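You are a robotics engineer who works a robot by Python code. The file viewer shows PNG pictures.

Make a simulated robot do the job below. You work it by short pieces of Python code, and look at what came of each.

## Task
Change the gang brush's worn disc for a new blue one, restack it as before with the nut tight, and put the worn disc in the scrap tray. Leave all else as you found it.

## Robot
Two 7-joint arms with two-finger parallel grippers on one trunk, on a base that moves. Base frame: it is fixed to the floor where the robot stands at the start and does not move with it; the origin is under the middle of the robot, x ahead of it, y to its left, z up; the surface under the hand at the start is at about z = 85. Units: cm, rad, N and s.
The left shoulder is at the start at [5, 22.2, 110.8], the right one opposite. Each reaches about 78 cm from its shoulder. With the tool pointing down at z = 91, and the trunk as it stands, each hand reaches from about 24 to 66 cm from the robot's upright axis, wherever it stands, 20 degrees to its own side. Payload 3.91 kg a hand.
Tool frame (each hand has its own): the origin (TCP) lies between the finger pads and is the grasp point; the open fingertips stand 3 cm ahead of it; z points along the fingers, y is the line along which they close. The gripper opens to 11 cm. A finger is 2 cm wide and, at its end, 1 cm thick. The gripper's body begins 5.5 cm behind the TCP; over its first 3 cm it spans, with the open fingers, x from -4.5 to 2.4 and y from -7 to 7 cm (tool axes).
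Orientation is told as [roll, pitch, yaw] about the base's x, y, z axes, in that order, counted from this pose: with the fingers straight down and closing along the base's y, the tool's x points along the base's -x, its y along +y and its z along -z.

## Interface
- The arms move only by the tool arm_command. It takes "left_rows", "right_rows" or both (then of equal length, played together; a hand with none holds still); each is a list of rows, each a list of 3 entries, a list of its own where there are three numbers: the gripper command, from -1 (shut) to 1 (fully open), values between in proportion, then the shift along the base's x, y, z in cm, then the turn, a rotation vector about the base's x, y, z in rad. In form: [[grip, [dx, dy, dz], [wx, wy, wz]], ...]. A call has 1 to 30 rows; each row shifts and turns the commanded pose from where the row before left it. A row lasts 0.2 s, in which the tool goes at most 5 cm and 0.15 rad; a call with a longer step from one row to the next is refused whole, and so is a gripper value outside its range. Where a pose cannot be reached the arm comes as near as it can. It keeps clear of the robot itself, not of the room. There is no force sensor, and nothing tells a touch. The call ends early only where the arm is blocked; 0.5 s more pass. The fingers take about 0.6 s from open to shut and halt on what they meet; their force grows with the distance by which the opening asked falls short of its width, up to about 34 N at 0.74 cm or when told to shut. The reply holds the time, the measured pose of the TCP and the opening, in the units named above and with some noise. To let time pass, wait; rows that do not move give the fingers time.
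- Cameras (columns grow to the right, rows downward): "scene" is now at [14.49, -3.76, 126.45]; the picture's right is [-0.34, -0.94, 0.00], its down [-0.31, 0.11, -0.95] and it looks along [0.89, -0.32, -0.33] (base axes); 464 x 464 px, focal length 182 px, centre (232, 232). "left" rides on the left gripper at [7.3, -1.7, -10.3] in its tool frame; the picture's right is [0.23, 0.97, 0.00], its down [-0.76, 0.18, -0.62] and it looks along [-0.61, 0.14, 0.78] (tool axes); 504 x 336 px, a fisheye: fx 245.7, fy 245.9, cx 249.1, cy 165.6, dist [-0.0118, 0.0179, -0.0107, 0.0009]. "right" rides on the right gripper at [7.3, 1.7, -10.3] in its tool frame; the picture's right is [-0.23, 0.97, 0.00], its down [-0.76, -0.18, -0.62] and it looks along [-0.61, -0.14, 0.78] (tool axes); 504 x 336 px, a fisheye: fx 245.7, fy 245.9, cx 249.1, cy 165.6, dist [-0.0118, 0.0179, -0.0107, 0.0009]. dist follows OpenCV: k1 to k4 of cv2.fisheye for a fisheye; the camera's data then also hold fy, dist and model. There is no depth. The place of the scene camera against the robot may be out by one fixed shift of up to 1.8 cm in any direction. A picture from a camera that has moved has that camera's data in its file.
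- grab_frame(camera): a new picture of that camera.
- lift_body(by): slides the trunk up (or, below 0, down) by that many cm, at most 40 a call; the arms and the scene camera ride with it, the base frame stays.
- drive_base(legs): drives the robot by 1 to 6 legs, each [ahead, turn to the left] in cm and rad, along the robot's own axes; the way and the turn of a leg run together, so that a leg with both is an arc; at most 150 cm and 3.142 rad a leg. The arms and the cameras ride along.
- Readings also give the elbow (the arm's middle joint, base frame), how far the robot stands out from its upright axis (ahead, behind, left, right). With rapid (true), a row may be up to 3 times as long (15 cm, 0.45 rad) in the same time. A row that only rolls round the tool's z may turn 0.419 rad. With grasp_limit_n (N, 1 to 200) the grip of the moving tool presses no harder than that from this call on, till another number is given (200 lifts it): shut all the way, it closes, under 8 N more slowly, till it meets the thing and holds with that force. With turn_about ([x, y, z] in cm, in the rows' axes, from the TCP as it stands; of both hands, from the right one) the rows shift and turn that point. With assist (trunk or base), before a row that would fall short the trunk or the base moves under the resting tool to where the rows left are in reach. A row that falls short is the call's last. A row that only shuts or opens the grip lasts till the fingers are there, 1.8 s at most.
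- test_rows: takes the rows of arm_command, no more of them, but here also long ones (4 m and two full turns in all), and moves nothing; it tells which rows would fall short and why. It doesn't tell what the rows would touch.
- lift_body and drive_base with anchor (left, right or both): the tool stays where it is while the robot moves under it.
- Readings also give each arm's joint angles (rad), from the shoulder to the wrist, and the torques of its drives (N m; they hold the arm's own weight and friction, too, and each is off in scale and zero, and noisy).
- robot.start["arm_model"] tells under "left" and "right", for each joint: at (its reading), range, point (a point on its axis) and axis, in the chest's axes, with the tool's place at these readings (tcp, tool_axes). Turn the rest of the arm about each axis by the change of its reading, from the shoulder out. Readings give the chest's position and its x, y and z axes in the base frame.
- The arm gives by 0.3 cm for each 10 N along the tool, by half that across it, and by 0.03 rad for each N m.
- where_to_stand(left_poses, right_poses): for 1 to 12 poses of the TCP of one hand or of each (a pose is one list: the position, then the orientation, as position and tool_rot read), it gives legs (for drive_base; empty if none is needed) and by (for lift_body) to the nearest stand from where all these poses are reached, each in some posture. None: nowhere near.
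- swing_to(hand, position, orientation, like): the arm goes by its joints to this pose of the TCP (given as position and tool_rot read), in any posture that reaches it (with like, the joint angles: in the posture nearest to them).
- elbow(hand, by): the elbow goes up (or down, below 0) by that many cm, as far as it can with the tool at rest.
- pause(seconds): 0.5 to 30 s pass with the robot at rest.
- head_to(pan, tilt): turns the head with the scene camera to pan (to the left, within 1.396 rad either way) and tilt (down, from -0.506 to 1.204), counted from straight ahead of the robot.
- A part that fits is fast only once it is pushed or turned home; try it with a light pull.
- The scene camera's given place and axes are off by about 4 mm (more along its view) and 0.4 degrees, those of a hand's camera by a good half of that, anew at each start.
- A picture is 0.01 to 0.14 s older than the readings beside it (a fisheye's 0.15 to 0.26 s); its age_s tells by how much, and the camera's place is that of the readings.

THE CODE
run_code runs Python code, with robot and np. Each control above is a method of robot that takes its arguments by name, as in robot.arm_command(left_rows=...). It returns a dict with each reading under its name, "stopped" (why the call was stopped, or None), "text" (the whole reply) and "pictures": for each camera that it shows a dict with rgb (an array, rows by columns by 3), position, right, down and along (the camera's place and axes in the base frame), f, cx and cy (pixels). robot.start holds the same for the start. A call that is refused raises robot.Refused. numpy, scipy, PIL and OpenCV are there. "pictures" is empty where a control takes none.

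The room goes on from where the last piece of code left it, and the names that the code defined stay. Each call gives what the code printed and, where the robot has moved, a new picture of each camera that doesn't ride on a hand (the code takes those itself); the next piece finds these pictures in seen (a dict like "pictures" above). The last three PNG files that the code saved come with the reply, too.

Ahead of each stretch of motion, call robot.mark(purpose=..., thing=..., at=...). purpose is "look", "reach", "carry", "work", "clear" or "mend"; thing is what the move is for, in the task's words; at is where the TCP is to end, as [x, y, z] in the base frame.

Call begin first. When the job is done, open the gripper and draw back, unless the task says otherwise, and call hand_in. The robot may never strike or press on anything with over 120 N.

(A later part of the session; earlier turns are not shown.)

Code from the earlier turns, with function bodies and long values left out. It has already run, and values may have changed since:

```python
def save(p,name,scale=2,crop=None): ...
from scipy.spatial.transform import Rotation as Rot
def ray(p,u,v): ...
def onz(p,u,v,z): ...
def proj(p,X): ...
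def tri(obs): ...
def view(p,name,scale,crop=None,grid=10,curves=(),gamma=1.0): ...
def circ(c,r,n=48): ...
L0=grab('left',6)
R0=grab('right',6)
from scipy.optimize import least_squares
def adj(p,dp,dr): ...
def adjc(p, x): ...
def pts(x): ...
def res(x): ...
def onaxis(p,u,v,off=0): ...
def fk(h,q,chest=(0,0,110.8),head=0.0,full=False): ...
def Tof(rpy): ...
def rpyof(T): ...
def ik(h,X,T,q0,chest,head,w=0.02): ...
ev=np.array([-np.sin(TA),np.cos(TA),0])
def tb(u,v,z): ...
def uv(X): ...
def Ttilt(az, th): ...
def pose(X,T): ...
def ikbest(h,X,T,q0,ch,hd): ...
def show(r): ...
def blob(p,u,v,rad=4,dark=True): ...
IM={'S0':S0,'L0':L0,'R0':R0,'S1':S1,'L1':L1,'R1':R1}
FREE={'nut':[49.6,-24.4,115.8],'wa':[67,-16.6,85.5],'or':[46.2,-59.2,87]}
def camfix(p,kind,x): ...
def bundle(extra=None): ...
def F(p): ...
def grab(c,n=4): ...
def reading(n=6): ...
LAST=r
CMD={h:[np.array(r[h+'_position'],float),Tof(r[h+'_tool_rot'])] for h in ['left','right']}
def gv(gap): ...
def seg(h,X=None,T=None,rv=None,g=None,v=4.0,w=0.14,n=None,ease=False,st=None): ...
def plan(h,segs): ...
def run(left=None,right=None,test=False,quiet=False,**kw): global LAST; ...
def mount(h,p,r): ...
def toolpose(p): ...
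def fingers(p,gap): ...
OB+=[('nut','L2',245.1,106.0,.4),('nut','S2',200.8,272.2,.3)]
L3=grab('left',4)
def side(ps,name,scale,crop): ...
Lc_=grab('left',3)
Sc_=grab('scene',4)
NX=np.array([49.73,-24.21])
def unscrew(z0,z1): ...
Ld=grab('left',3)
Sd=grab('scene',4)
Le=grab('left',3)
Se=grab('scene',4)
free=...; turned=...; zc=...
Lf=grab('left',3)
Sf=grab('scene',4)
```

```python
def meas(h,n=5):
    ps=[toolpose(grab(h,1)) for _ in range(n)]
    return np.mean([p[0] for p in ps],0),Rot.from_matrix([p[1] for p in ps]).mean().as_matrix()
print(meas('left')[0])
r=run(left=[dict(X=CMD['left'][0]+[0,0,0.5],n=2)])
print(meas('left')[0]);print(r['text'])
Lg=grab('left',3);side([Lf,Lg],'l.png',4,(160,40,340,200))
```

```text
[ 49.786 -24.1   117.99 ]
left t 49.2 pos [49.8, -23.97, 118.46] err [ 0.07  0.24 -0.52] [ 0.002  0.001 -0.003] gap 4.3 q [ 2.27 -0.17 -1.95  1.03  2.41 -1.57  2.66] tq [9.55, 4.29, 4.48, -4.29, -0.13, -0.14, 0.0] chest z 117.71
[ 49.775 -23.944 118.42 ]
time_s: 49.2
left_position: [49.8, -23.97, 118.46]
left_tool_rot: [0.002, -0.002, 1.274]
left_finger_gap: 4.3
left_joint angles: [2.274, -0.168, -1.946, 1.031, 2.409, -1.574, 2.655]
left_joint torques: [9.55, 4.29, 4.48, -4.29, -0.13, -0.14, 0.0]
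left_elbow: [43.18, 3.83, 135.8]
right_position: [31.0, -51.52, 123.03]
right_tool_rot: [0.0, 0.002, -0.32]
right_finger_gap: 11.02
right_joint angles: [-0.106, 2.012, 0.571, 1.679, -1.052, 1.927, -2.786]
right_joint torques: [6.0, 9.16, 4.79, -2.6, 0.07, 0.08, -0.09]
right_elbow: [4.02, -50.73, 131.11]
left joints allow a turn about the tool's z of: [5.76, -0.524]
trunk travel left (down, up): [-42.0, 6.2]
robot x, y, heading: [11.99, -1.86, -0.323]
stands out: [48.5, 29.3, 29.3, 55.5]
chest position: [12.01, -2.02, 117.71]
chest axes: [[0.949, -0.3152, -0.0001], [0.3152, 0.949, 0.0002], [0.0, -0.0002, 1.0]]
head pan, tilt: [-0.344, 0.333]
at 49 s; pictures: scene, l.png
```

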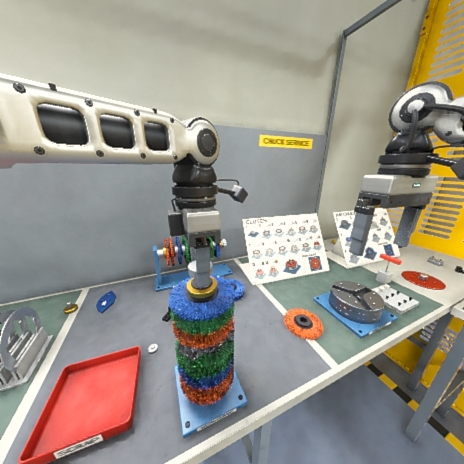

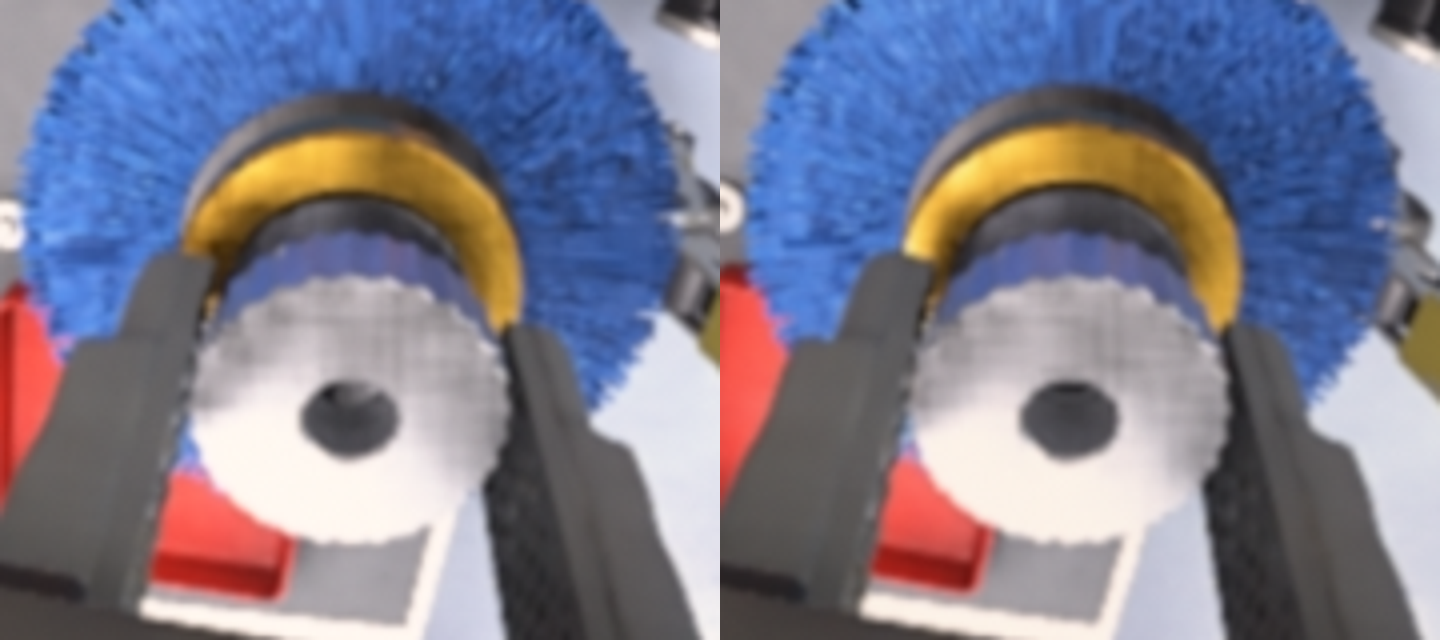

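```python
def sync(h,n=5):
    X,T=meas(h,n);CMD[h]=[X,T];return X,T
sync('left');print(CMD['left'][0],rpyof(CMD['left'][1]))
NUTREF=dict(z_free=117.65,z_tight=117.1,xy=[49.73,-24.15],yaw=1.277)
PARKL=tb(-4,40,123)
segs=[dict(X=CMD['left'][0]+[0,-.1,3.5],v=1.8),dict(X=PARKL,v=4.5,ease=True)]
t=run(left=segs,test=True)
if 'every row' in t['text']:
    robot.mark(purpose='carry',thing='nut',at=list(map(float,PARKL)))
    r=run(left=segs)
S3=grab('scene',8);R3=grab('right',6)
view(F(S3),'s.png',12,(160,250,250,330),grid=5);view(F(R3),'r.png',10,(420,70,504,170),grid=5)
```

```text
[ 49.775 -23.944 118.42 ] [0.001 0.    1.271]
12 rows: every row is in reach
left t 52.1 pos [56.24, 15.18, 123.3] err [ 0.09 -0.11  0.3 ] [ 0.002 -0.     0.003] gap 4.3 q [ 2.63  0.99 -2.11  1.74  2.17 -1.87  2.28] tq [5.66, -5.28, 6.68, -2.67, -0.02, -0.07, 0.13] chest z 117.8
at 52 s; pictures: scene, s.png, r.png
```

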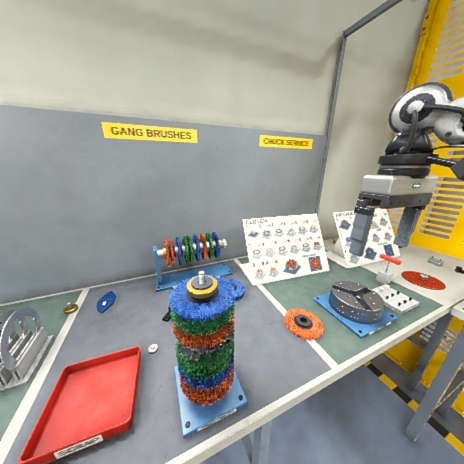

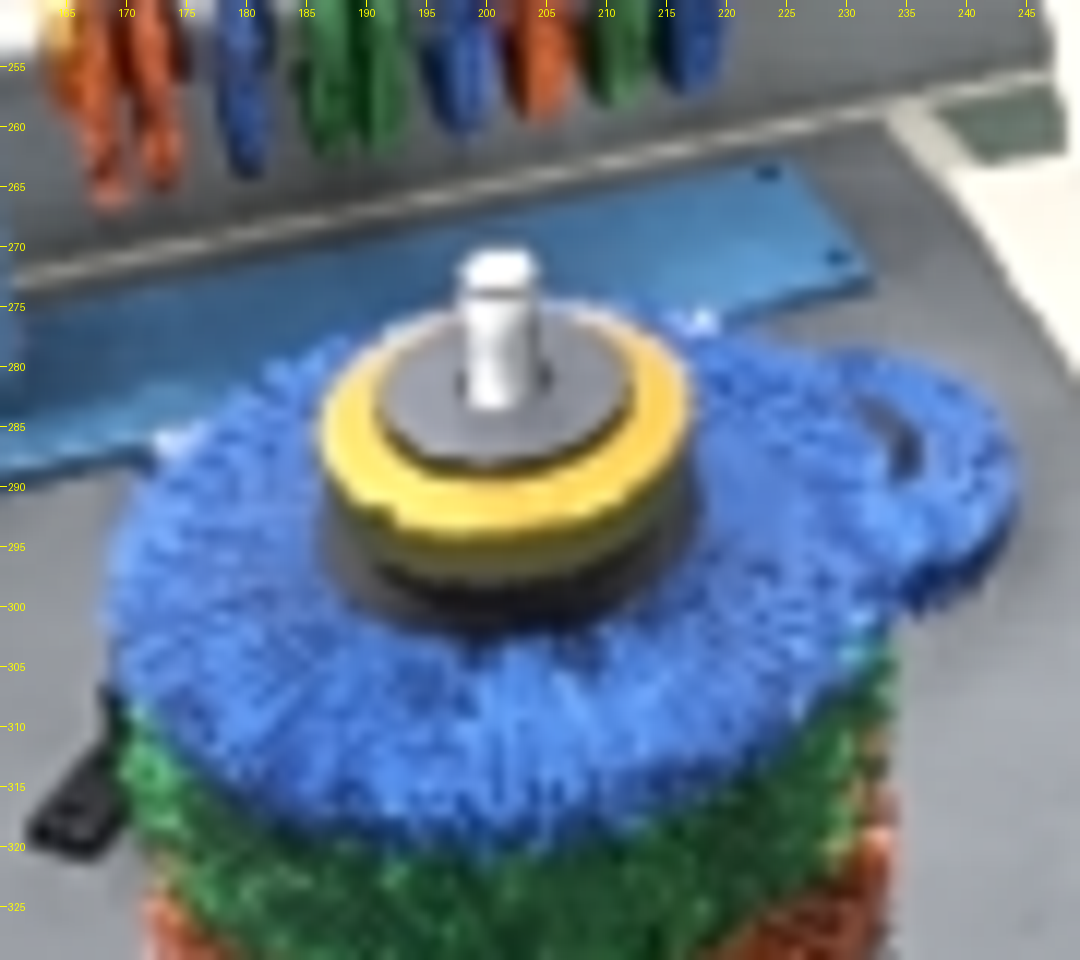

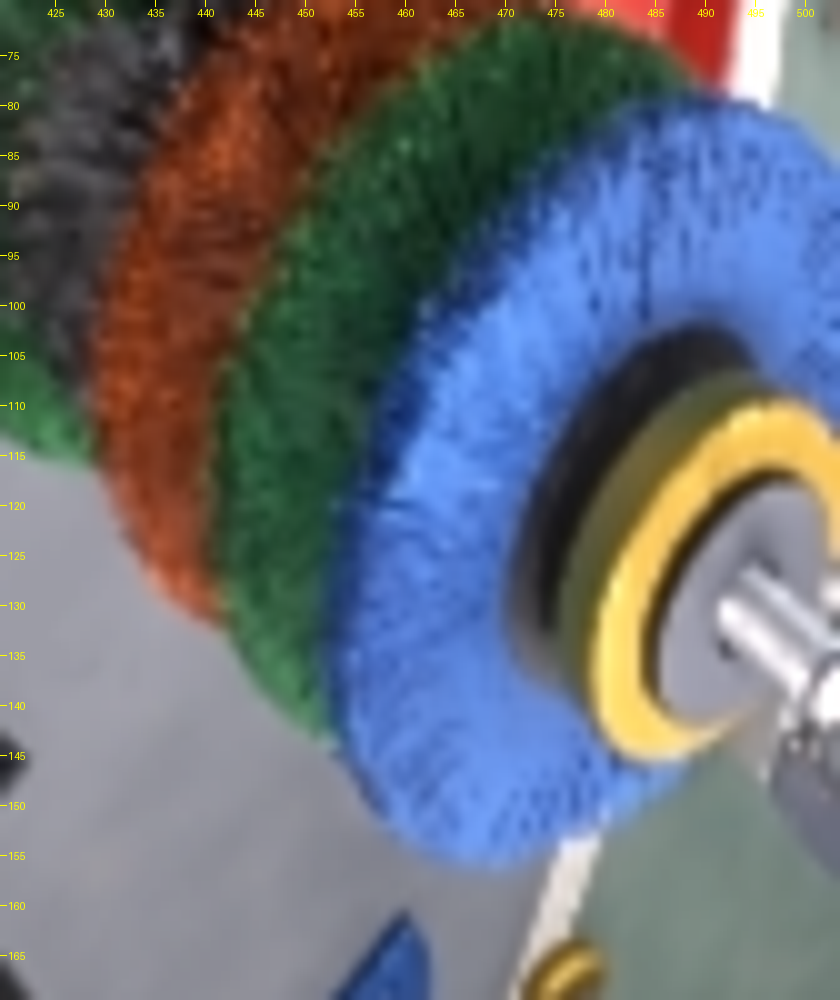

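```python
TH=0.63;AZ=-0.27
def gp(G,az=None,th=TH,off=0.15):
    az=AZ if az is None else az
    T=Ttilt(az,th);f=np.array([np.cos(az),np.sin(az),0])
    return np.array(G,float)-off*f-T@np.array([-1,0,3.]),T
AXS=np.array([49.62,-24.21])
sync('right')
ch=np.array(LAST['chest position']);hd=LAST['robot x, y, heading'][2];qR=np.array(LAST['right_joint angles'])
X,T=gp([*AXS,119.5])
q1,e,m=ikbest('right',X,T,np.array([2.3,0.6,-1.68,2.0,-1.4,1.5,1.35]),ch,hd);print(q1,e,m)
for s in np.linspace(0,1,11):
    x,t,p=fk('right',qR+(q1-qR)*s,ch,hd,True);print(round(s,1),x.round(1),'tip',(x+3*t[:,2]).round(1),'z',t[:,2].round(2),'elbow',p[3].round(0))
q2,e,m=ikbest('right',X,T,qR+[0,0,0,0,0,0,3.5],ch,hd);print(q2,e,m)
Xm=(CMD['right'][0]+X)/2+[0,0,1]
Tm=Ttilt(AZ+np.pi/2,0);Tm=Rot.from_rotvec(-ev*TH/2).as_matrix()@Tm
segs=[dict(X=Xm,T=Tm,w=.3),dict(X=X,T=T,w=.3),dict(X=gp([*AXS,103])[0]),dict(X=X),dict(X=gp(tb(0,-19,119))[0],v=10),dict(X=gp(tb(0,-19,86.5))[0],v=15)]
t=run(right=segs,test=True);print(t.keys())
```

```text
[ 2.31   0.617 -1.652  2.013 -1.492  1.486  1.347] 0.0011144510374183102 0.5000110266520355
0.0 [ 30.9 -51.5 123.1] tip [ 30.9 -51.5 120.1] z [-0.  0. -1.] elbow [  4. -51. 131.]
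0.1 [ 29.2 -53.7 120.9] tip [ 29.5 -53.5 117.9] z [ 0.11  0.07 -0.99] elbow [  1. -51. 127.]
0.2 [ 29.4 -54.3 118.1] tip [ 30.  -53.8 115.2] z [ 0.2   0.14 -0.97] elbow [  0. -52. 123.]
0.3 [ 31.7 -53.2 115.7] tip [ 32.6 -52.5 112.9] z [ 0.28  0.22 -0.93] elbow [  1. -53. 119.]
0.4 [ 35.4 -50.5 114.5] tip [ 36.4 -49.7 111.8] z [ 0.34  0.28 -0.9 ] elbow [  4. -54. 117.]
0.5 [ 39.6 -46.4 114.8] tip [ 40.7 -45.4 112.1] z [ 0.37  0.31 -0.87] elbow [  9. -54. 115.]
0.6 [ 43.4 -41.2 116.2] tip [ 44.5 -40.3 113.6] z [ 0.39  0.31 -0.87] elbow [ 13. -54. 116.]
0.7 [ 46.1 -35.6 118.1] tip [ 47.3 -34.8 115.5] z [ 0.41  0.27 -0.87] elbow [ 18. -53. 119.]
0.8 [ 47.7 -30.4 120. ] tip [ 49.  -29.9 117.4] z [ 0.44  0.17 -0.88] elbow [ 21. -52. 124.]
0.9 [ 48.3 -26.2 121.4] tip [ 49.8 -26.2 118.8] z [ 0.5   0.02 -0.87] elbow [ 23. -49. 129.]
1.0 [ 48.6 -23.9 122.5] tip [ 50.3 -24.4 120.1] z [ 0.57 -0.16 -0.81] elbow [ 23. -45. 135.]
[-0.694  2.542  1.335  2.014 -1.419  1.369  1.333] 0.01075559921777178 0.023981434340599517
27 rows: every row is in reach
dict_keys(['stopped', 'text', 'every row is in reach', 'pictures'])
at 52 s; pictures: scene
```

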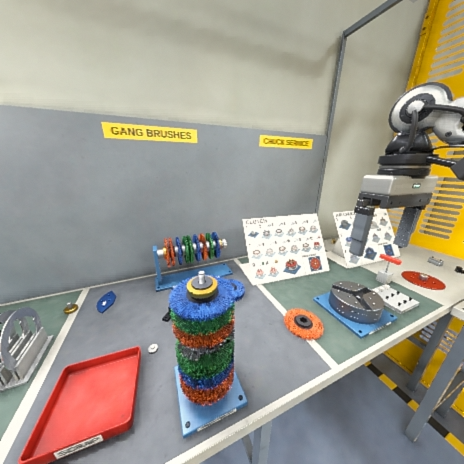

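```python
X,T=gp([*AXS,121.5])
q1,e,m=ikbest('right',X,T,q1,ch,hd)
robot.mark(purpose='reach',thing='flange and washer on the gang brush',at=list(map(float,gp([*AXS,112.5])[0])))
r=robot.swing_to(hand='right',position=[float(a) for a in X],orientation=[float(a) for a in rpyof(T)],like=[float(a) for a in q1]);LAST=r;show(r)
sync('right');print(CMD['right'][0]-X,Rot.from_matrix(CMD['right'][1]@T.T).as_rotvec())
R4=grab('right',8);S4=grab('scene',6)
cv=[(circ([*AXS,115.95],.6),(255,0,0)),(circ([*AXS,113.6],2.75),(255,0,0))]
view(F(R4),'r.png',2.6,grid=20,curves=cv+fingers(R4,11.02));view(F(R4),'r2.png',8,(190,90,320,200),curves=cv)
```

```text
t 57.6 stopped None
left [56.2, 15.06, 123.13] [0.002, -0.002, 1.274] gap 4.3 q [2.635, 0.988, -2.112, 1.744, 2.168, -1.866, 2.283] tq [6.29, -4.96, 6.73, -2.48, 0.02, -0.03, 0.05]
right [48.62, -23.84, 124.45] [0.0, 0.629, 2.867] gap 11.02 q [2.321, 0.606, -1.613, 1.96, -1.463, 1.531, 1.312] tq [9.62, -0.88, 4.15, -3.69, -0.59, -0.04, -0.02]
base [11.99, -1.86, -0.323] chest [12.05, -1.92, 117.63]
[ 0.089  0.105 -0.162] [ 0.002  0.003 -0.003]
at 58 s; pictures: scene, r.png, r2.png
```

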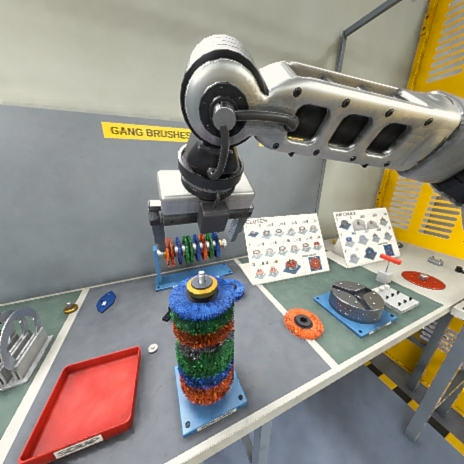

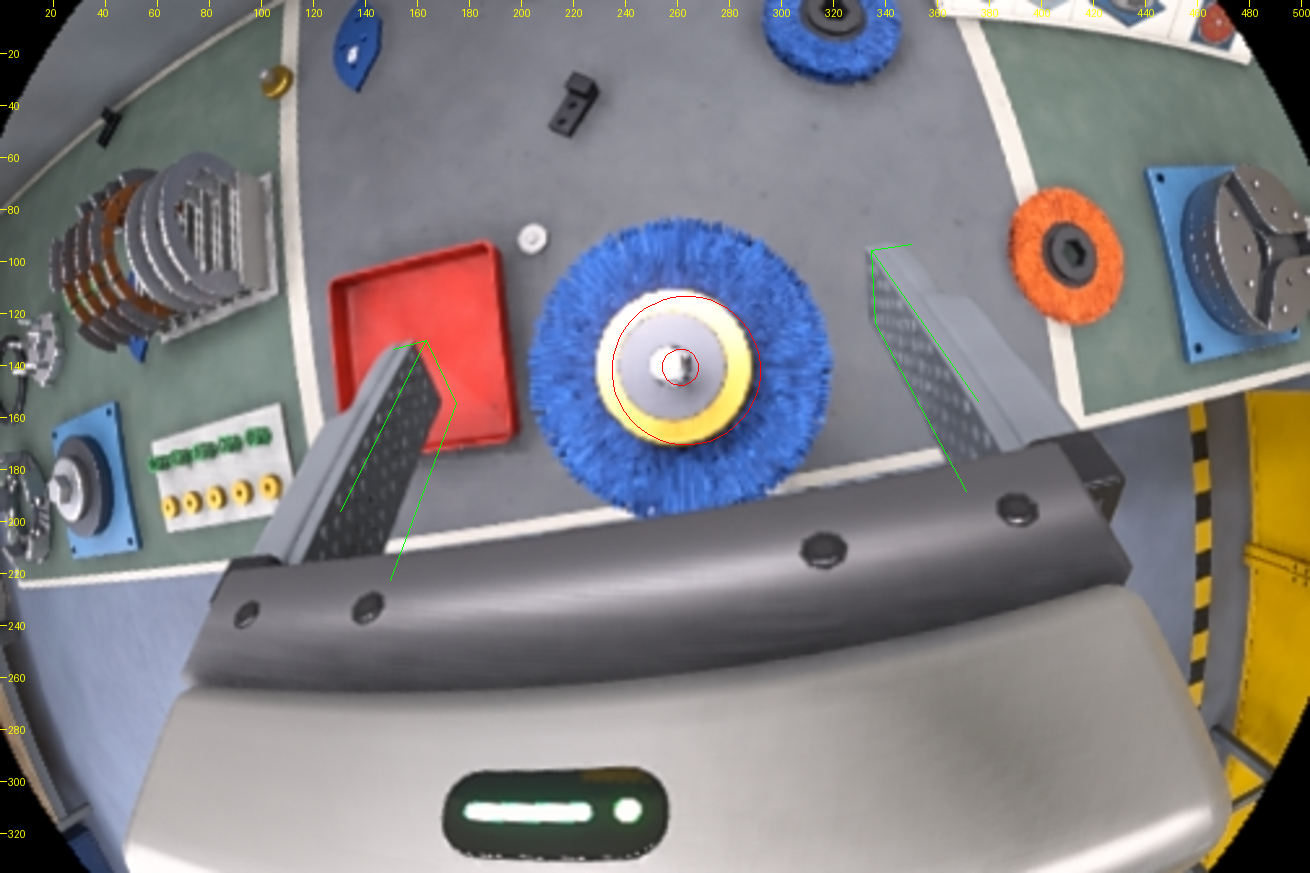

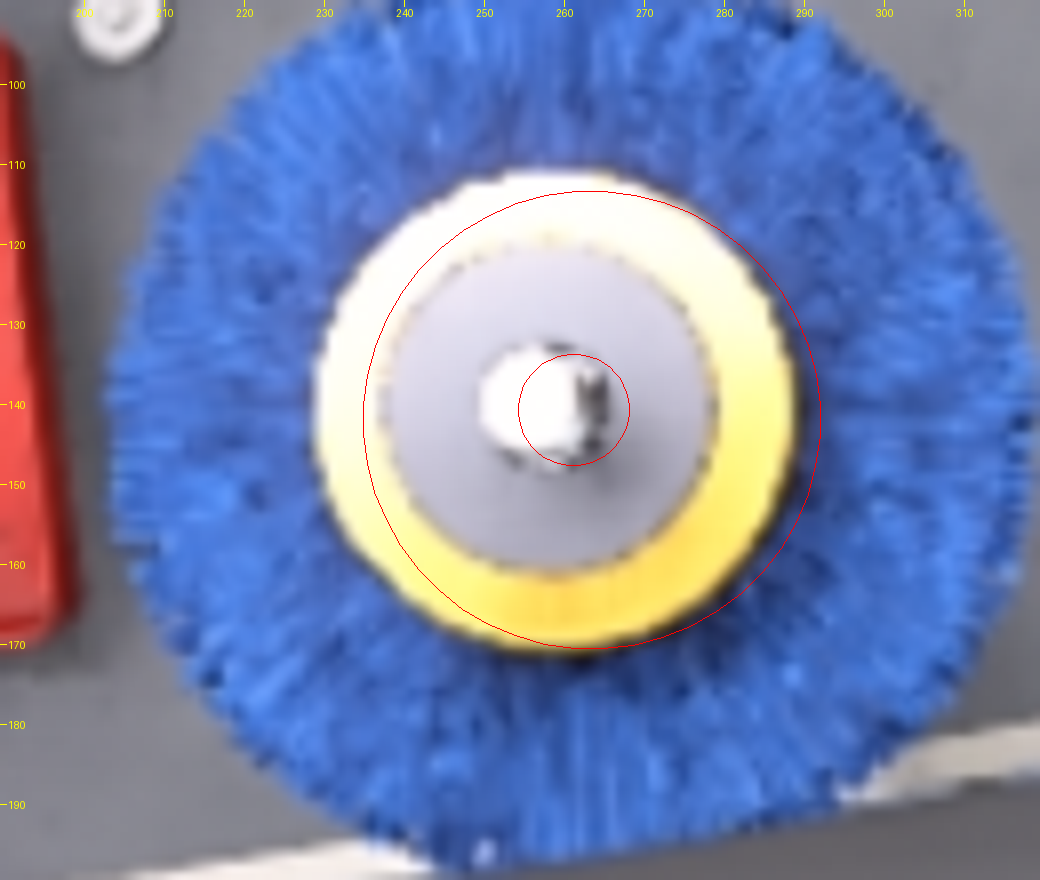

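```python
A=np.array([robot.grab_frame(camera='right')['pictures']['right']['position'] for _ in range(10)]);print(A, A.mean(0),A.std(0))
print(mount('right',R4,LAST), X)
print(fk('right',np.array(LAST['right_joint angles']),np.array(LAST['chest position']),LAST['robot x, y, heading'][2])[0])
view(F(R4),'r.png',12,(135,115,195,185),grid=5,gamma=.7);view(F(R4),'r2.png',12,(315,80,375,150),grid=5,gamma=1.2)
view(F(R4),'r3.png',10,(280,0,440,130),grid=10)
```

```text
[[ 48.05 -25.38 136.99]
 [ 48.05 -25.38 136.99]
 [ 48.05 -25.38 136.99]
 [ 48.05 -25.38 136.99]
 [ 48.05 -25.38 136.99]
 [ 48.05 -25.38 136.99]
 [ 48.05 -25.38 136.99]
 [ 48.05 -25.38 136.99]
 [ 48.05 -25.38 136.99]
 [ 48.05 -25.38 136.99]] [ 48.05 -25.38 136.99] [0. 0. 0.]
(array([  7.272,   1.637, -10.217]), array([[-0.225, -0.762, -0.607],
       [ 0.974, -0.175, -0.142],
       [ 0.002, -0.623,  0.782]])) [ 48.551 -23.914 124.513]
[ 48.65  -24.006 124.371]
at 58 s; pictures: r.png, r2.png, r3.png
```

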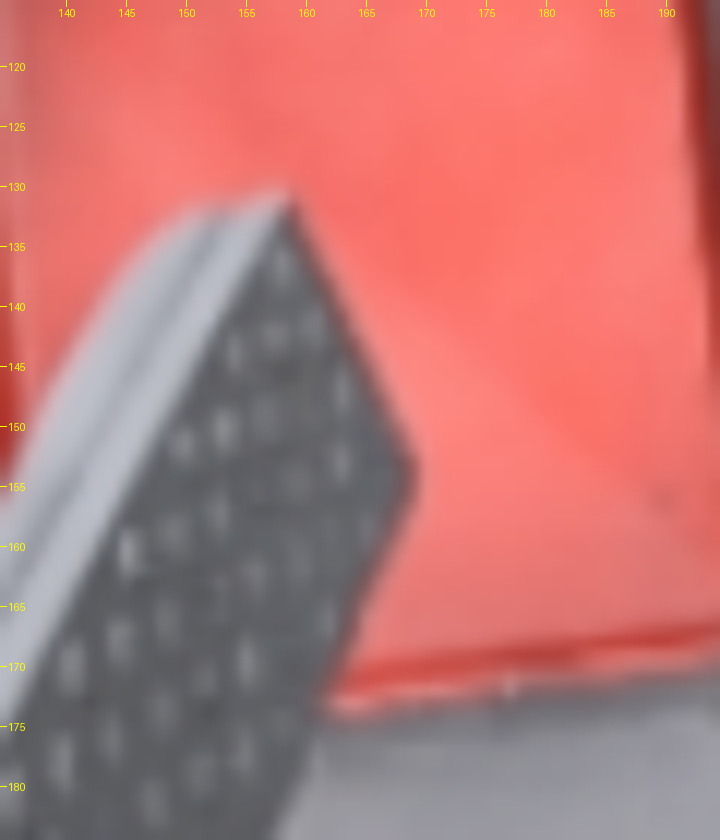

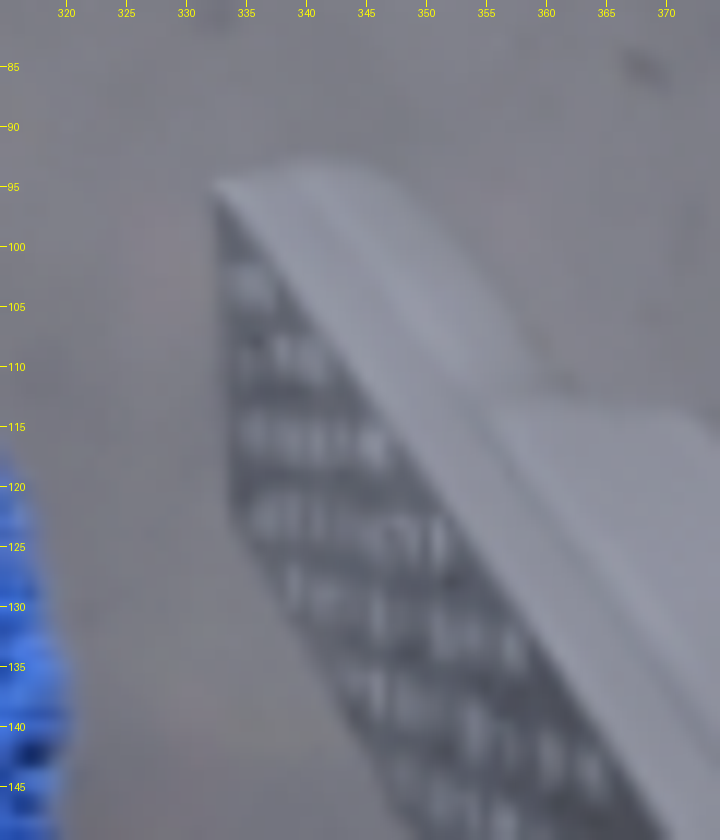

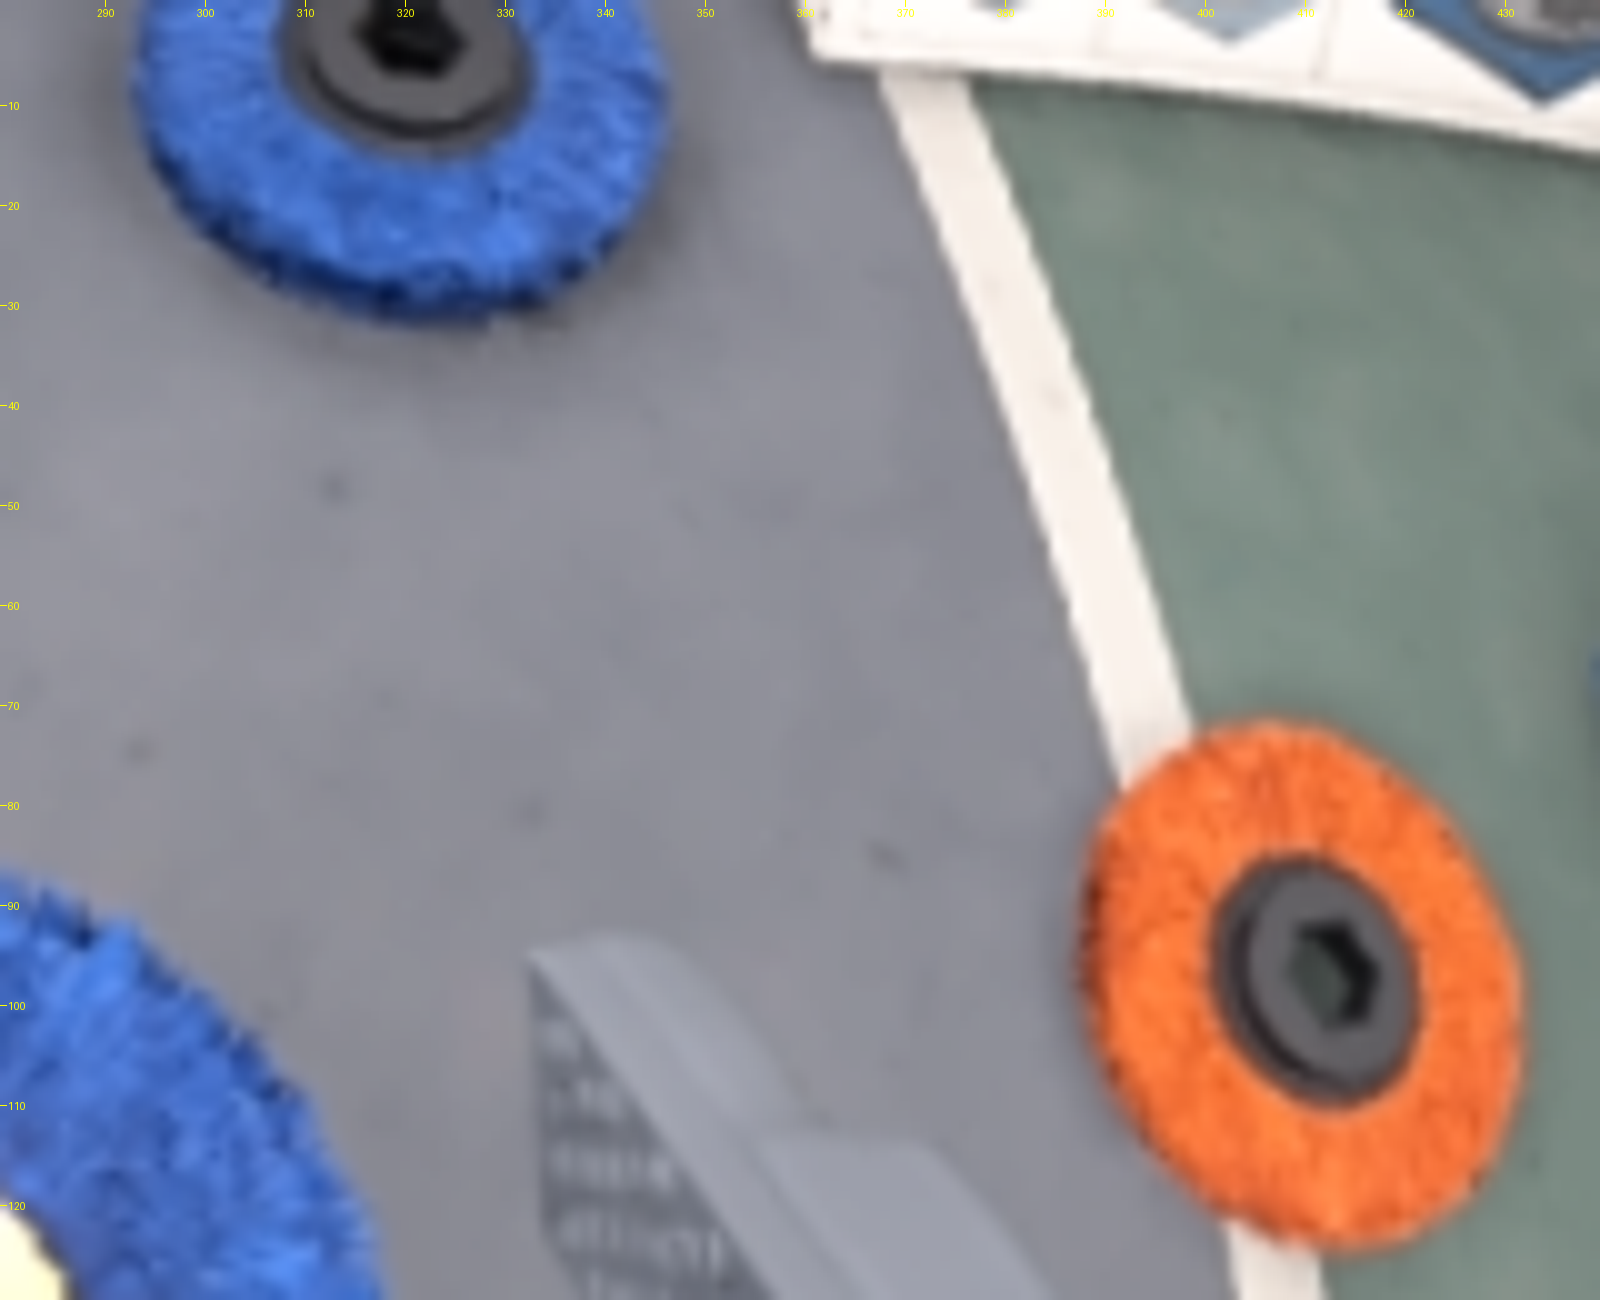

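```python
def camrot(rt,dn,al):
    M=np.array([rt,dn,al]).T;U,_,V=np.linalg.svd(M);return U@V
ML=mount('left',L0,robot.start)[1];MR=(mount('right',R0,robot.start)[1]+mount('right',R4,LAST)[1])/2
MT={'L':(np.array([7.3,-1.7,-10.3]),camrot(*ML.T)),'R':(np.array([7.3,1.7,-10.3]),camrot(*MR.T))}
def toolcam(kind):
    t,M=MT[kind];p=dict(L0);p.update(position=t,right=M[:,0],down=M[:,1],along=M[:,2],kind=kind);return p
FO=[('R',1,-1,11.02,158.6,130.7),('R',-1,-1,11.02,169.3,154.2),('R',1,1,11.02,332.2,94.8),('R',-1,1,11.02,333.7,122.3),
    ('L',1,-1,6.98,190.6,100.8),('L',1,1,6.98,306.3,124),('L',-1,1,6.98,296.3,149.3)]
IM['R4']=R4;IM['L3']=L3;IM['S3']=S3
OB+=[('nut','L3',245.5,141.2,.4),('nut','R4',256.0,139.5,.7),('nut','S3',201.0,272.0,.5),('or','R4',412.6,96.8,.5),('wa','R4',204.2,91.3,.5)]
FREE['nb']=[73.5,-49,88];OB+=[('nb','R4',320.6,3.3,.5),('nb','L1',146.4,166.2,.6)]
def bundle():
    names=list(FREE);ims=list(IM);n0=28+3*len(names)
    def P(x):
        c=x[21:24];a=x[24];h=x[25];ex=np.array([np.cos(a),np.sin(a),0]);ey=np.array([-np.sin(a),np.cos(a),0])
        d={'FL':c-h*ex+h*ey,'FR':c-h*ex-h*ey,'BL':c+h*ex+h*ey,'BR':c+h*ex-h*ey,'C':c}
        for i,n in enumerate(names): d[n]=x[28+3*i:31+3*i]
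        return d
    def res(x):
        X=P(x);C={k:adj(camfix(IM[k],k[0],x),x[n0+6*i:n0+6*i+3],x[n0+6*i+3:n0+6*i+6]) for i,k in enumerate(ims)};r=[]
        for k,c,u,v,s in OB: r+=list((proj(C[c],X[k])[0]-[u,v])/s)
        for kd,a,s,gap,u,v in FO: r+=list((proj(camfix(toolcam(kd),kd,x),[a,s*(gap+x[26])/2,3+x[27]])[0]-[u,v])/.5)
        r+=list(x[0:3]/.35)+list(x[3:6]/0.006)+list(x[6:9]/.2)+list(x[9:12]/.004)+list(x[12:15]/.2)+list(x[15:18]/.004)+list(x[18:21]/1.1)+[x[26]/.3,x[27]/.1]
        r+=list((X['nut'][:2]-X['C'][:2])/.03)+list((X['nut'][:2]-[49.7,-24.16])/.08)
        r+=list(x[n0:]/np.tile([.08,.08,.08,.001,.001,.001],len(ims)))
        return np.array(r)
    x0=np.r_[np.zeros(21),49.6,-24.4,86,-.26,5.8,0,0,np.concatenate([FREE[n] for n in names]),np.zeros(6*len(ims))]
    s=least_squares(res,x0);return s.x,P(s.x),s.fun
CAL,PT,fun=bundle()
print(CAL[:18].reshape(3,6),CAL[18:28]);print(PT)
print([(o[0],o[1],fun[2*i:2*i+2].round(1)) for i,o in enumerate(OB) if np.abs(fun[2*i:2*i+2]).max()>1.5],fun[2*len(OB):2*len(OB)+14].round(1))
AXS=PT['nut'][:2].copy()
cv=[(circ([*AXS,115.95],.6),(255,0,0)),(circ([*AXS,113.5],2.85),(255,0,0)),(circ([*AXS,112.65],2.85),(0,255,0)),(circ([*AXS,113.8],1.95),(255,0,0)),(circ([*AXS,111.8],2.85),(255,0,255)),(circ([*AXS,111.8],2.2),(255,0,255))]
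view(F(S3),'s.png',18,(175,262,228,310),grid=5,curves=cv,gamma=.7);view(F(R3),'r.png',16,(460,92,504,152),grid=5,curves=cv,gamma=.7);view(F(R4),'r2.png',10,(220,100,300,180),curves=cv[:4])
```

```text
[[ 0.141 -0.065  0.019 -0.007  0.003 -0.002]
 [ 0.123 -0.016  0.006 -0.003  0.001  0.004]
 [ 0.254  0.067 -0.07  -0.003  0.002 -0.002]] [ -0.884  -0.529   0.543  49.691 -24.158  86.289  -0.262   5.766   0.261   0.013]
{'FL': array([ 45.619, -17.093,  86.289]), 'FR': array([ 42.626, -28.231,  86.289]), 'BL': array([ 56.756, -20.086,  86.289]), 'BR': array([ 53.764, -31.223,  86.289]), 'C': array([ 49.691, -24.158,  86.289]), 'nut': array([ 49.693, -24.165, 116.169]), 'wa': array([ 67.17 , -16.473,  85.759]), 'or': array([ 45.96 , -58.628,  86.619]), 'nb': array([ 73.875, -49.243,  88.096])}
[] [-0.9 -0.5  0.7  0.1  0.1 -0.6  0.2  1.   0.2 -0.7 -0.1  0.2 -0.6  0.2]
at 58 s; pictures: s.png, r.png, r2.png
```

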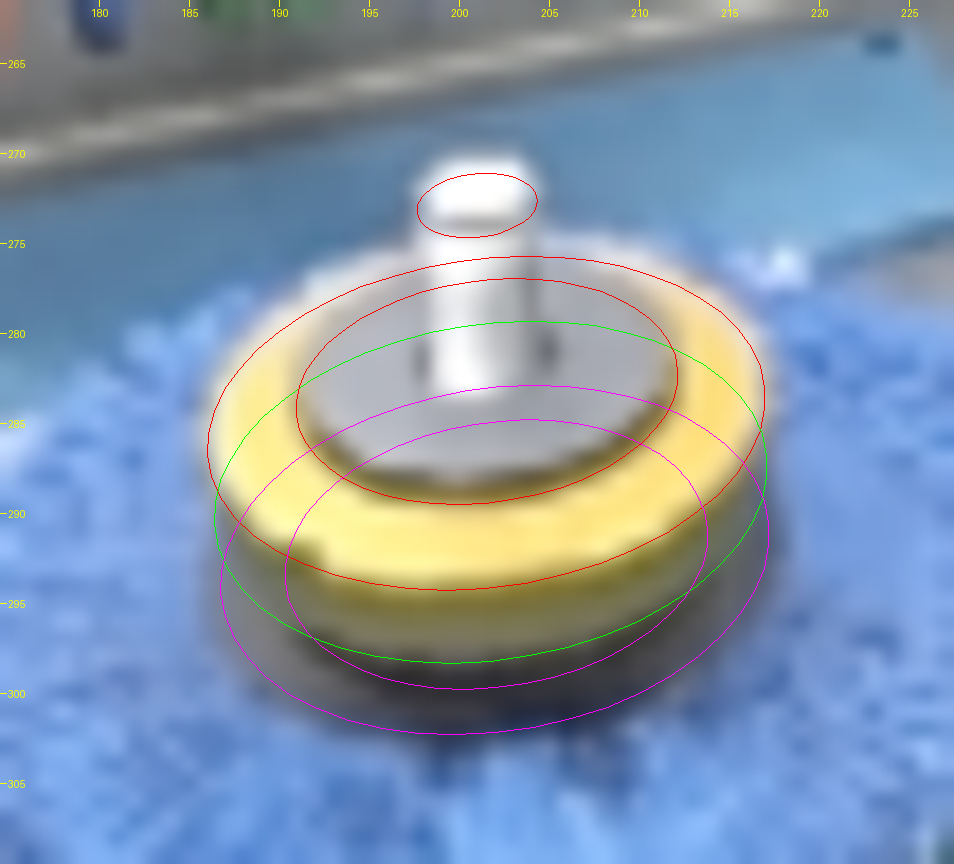

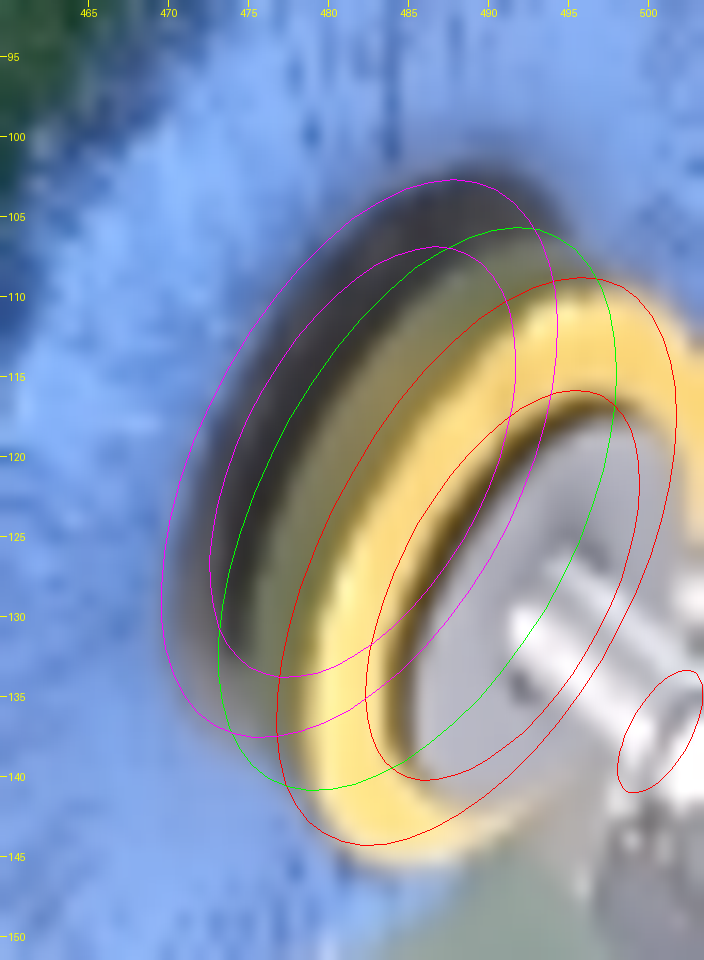

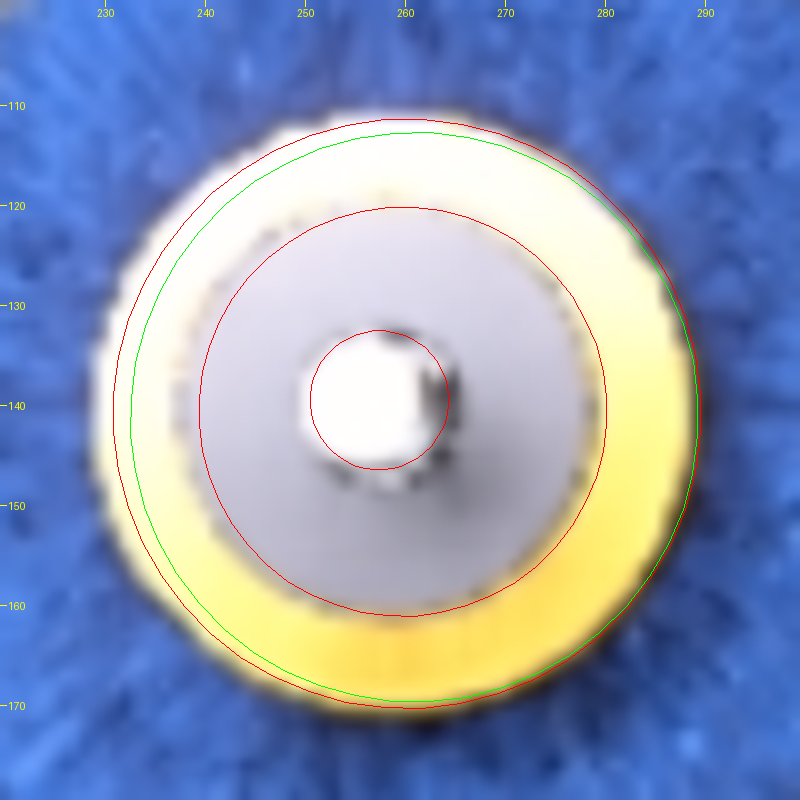

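```python
def sync(h,n=1):
    X,T=meas(h,1)
    X2=np.array(LAST[h+'_position']);T2=Tof(LAST[h+'_tool_rot'])
    CMD[h]=[(X+X2)/2,Rot.from_matrix([T,T2]).mean().as_matrix()];return CMD[h]
def Gof(X,T,off=0.15):
    f=T[:,2].copy();f[2]=0;f/=np.linalg.norm(f)
    return X+T@np.array([-1,0,3.])+off*f
def G(G_,az=None,**k):
    X,T=gp(G_,az);return dict(X=X,T=T,**k)
def tcam(kind='R'): return F(toolcam(kind))
def relpt(u,v,h,th=TH):
    """pixel -> (forward,left) from the grasp point, on the level plane h above the finger's low corner (nominal tilt)"""
    X,T=gp([0,0,0],0.0,th);p=tcam();d=T@ray(p,u,v);o=X+T@p['position']
    return (o+d*(h-o[2])/d[2])[:2]
AXR=np.array([49.71,-24.10])
sync('right')
r=run(right=[G([*AXR,112.85],g=gv(8.0),v=2.5,ease=True)])
R5=grab('right',4);S5=grab('scene',4)
print('G',Gof(*sync('right')))
cv=[(circ([*AXR,116.15],.6),(255,0,0)),(circ([*AXR,113.7],2.85),(255,0,0))]
view(F(R5),'r.png',5,(150,60,350,220),curves=cv+fingers(R5,8.26));view(F(S5),'s.png',7,(140,220,270,330),curves=cv[1:]+fingers(R5,8.26))
```

```text
right t 58.9 pos [48.44, -23.85, 115.91] err [-0.2  -0.05  0.05] [-0.    -0.001  0.004] gap 8.01 q [ 2.2   0.64 -1.72  2.16 -1.66  1.41  1.48] tq [10.15, -0.06, 5.28, -3.19, -0.44, 0.07, -0.12] chest z 117.97
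G [ 49.496 -24.11  112.797]
at 59 s; pictures: scene, r.png, s.png
```

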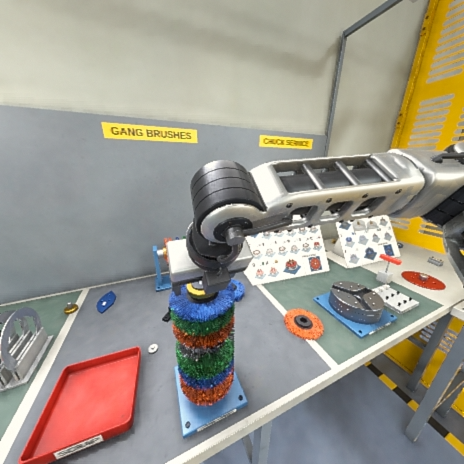

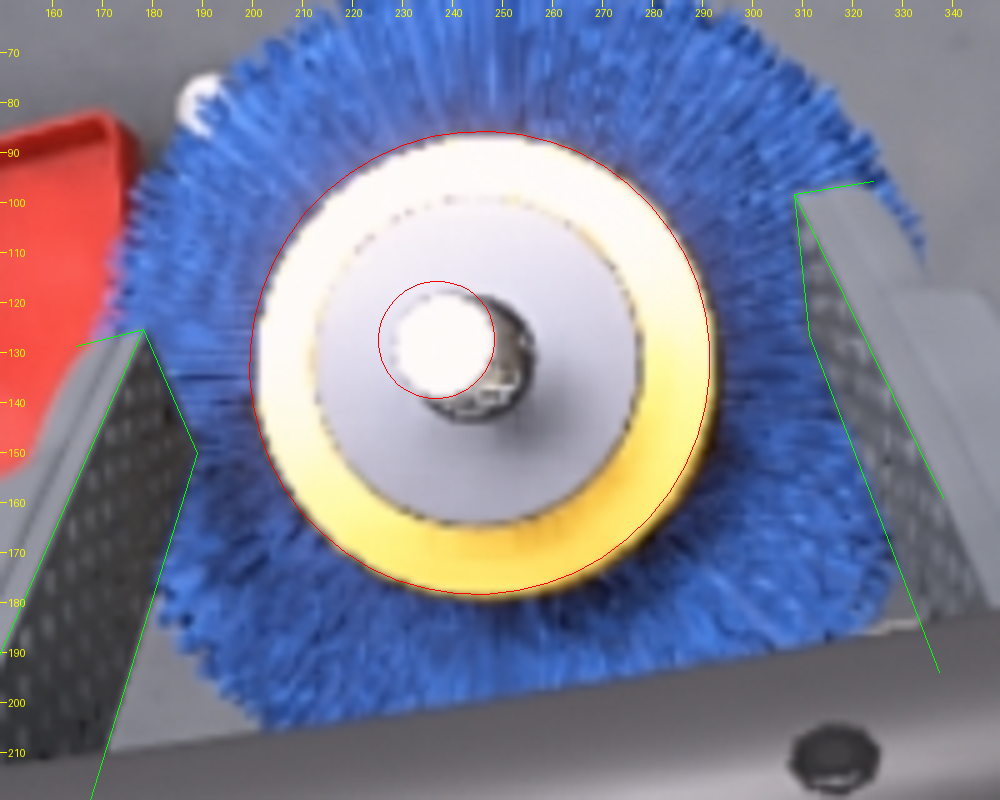

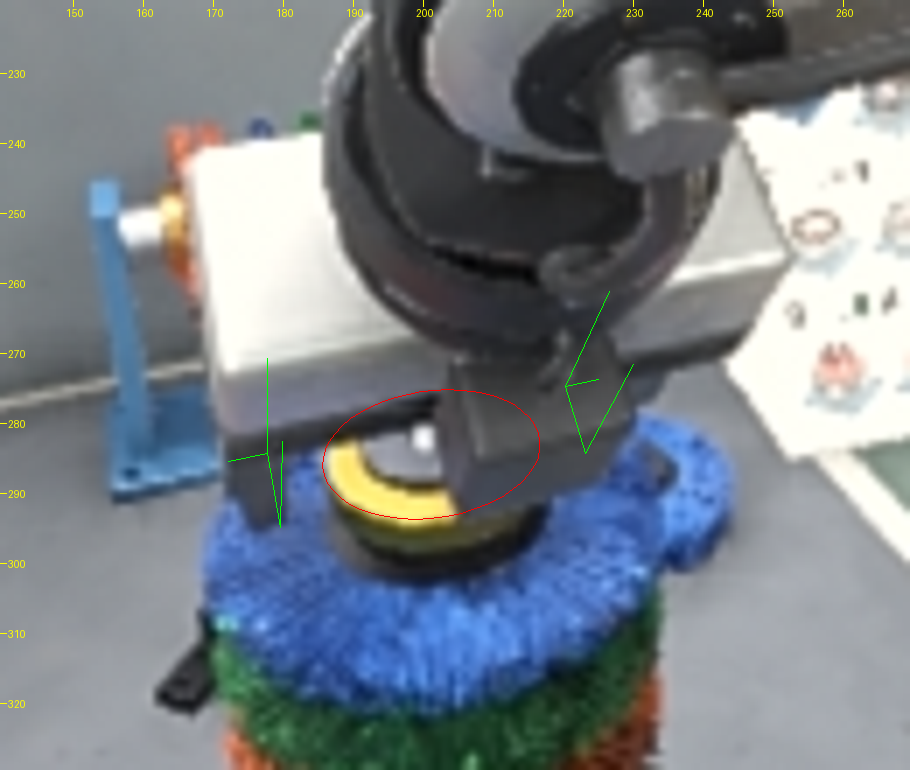

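```python
from scipy.ndimage import map_coordinates
def fitcirc(p,c,z,r,win=0.25,ang=None,chan=None,sign=0,show=False,fixr=False):
    """fit a level circle at height z to the edges in picture p (calibrated); returns centre, radius, rms"""
    img=p['rgb'].astype(float);c=np.array(c[:2],float)
    A=np.linspace(0,2*np.pi,72,endpoint=False) if ang is None else np.array(ang)
    for it in range(3):
        P=[];rs=np.linspace(r-win,r+win,41)
        for a in A:
            X=np.c_[c[0]+rs*np.cos(a),c[1]+rs*np.sin(a),np.full(41,z)];q=proj(p,X)
            I=np.stack([map_coordinates(img[...,k],[q[:,1],q[:,0]],order=3 if False else 1) for k in range(3)],1)
            if chan is None: g=np.linalg.norm(I[6:]-I[:-6],axis=1)
            else:
                s=I@np.array(chan);g=(s[6:]-s[:-6]);g=np.abs(g) if sign==0 else sign*g
            i=np.argmax(g)
            if 0<i<len(g)-1 and g[i]>6:
                w=np.clip(g-0.6*g[i],0,None)*(np.abs(np.arange(len(g))-i)<=8);rr=(w*rs[3:-3]).sum()/w.sum();P.append(c+rr*np.array([np.cos(a),np.sin(a)]))
        P=np.array(P);r0=r
        s=least_squares(lambda x:np.linalg.norm(P-x[:2],axis=1)-(r0 if fixr else x[2]),[*c,r],loss='cauchy',f_scale=.03)
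        c=s.x[:2];r=r0 if fixr else s.x[2]
    return c,round(float(r),3),round(float(np.median(np.abs(s.fun))),3),len(P)
def relcam(p,th=TH):
    """the picture with its camera placed in the grasp frame (x forward, y left, z up from the finger's low corner)"""
    X,T=gp([0,0,0],0.0,th);q=adj(tcam(),np.zeros(3),np.zeros(3));q=dict(q);q['position']=X+T@q['position']
    for k in['right','down','along']: q[k]=T@q[k]
    q['rgb']=p['rgb'];return q
print('flange rel',fitcirc(relcam(R5),[0.15,0],0.85,2.85),'washer rel',fitcirc(relcam(R5),[0.15,0],1.15,1.95,win=.2),'stud',relpt(238.3,127.8,3.3))
r=run(right=[G([AXR[0]-0.05,AXR[1],112.85],n=1),dict(g=-1,n=1)])
R6=grab('right',3);Gc=Gof(*sync('right'));print('G',Gc)
print('flange rel',fitcirc(relcam(R6),[0.1,0],0.85,2.85),'washer rel',fitcirc(relcam(R6),[0.1,0],1.15,1.95,win=.2))
view(relcam(R6),'r.png',5,(150,60,350,220),curves=[(circ([0,0,.85],2.85),(255,0,0))])
```

```text
flange rel (array([ 0.174, -0.003]), 2.858, 0.01, 72) washer rel (array([0.209, 0.017]), 2.038, 0.011, 69) stud [ 0.212 -0.003]
right t 60.1 pos [48.76, -23.91, 116.08] err [ 0.17 -0.11  0.22] [ 0.002 -0.003  0.004] gap 5.76 q [ 2.2   0.64 -1.72  2.14 -1.66  1.41  1.47] tq [9.79, -0.84, 4.87, -2.86, -0.58, -0.08, -0.04] chest z 117.97
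G [ 49.842 -24.104 113.002]
flange rel (array([-0.025, -0.02 ]), 2.855, 0.01, 72) washer rel (array([-0.011,  0.009]), 2.023, 0.014, 69)
at 60 s; pictures: scene, r.png
```

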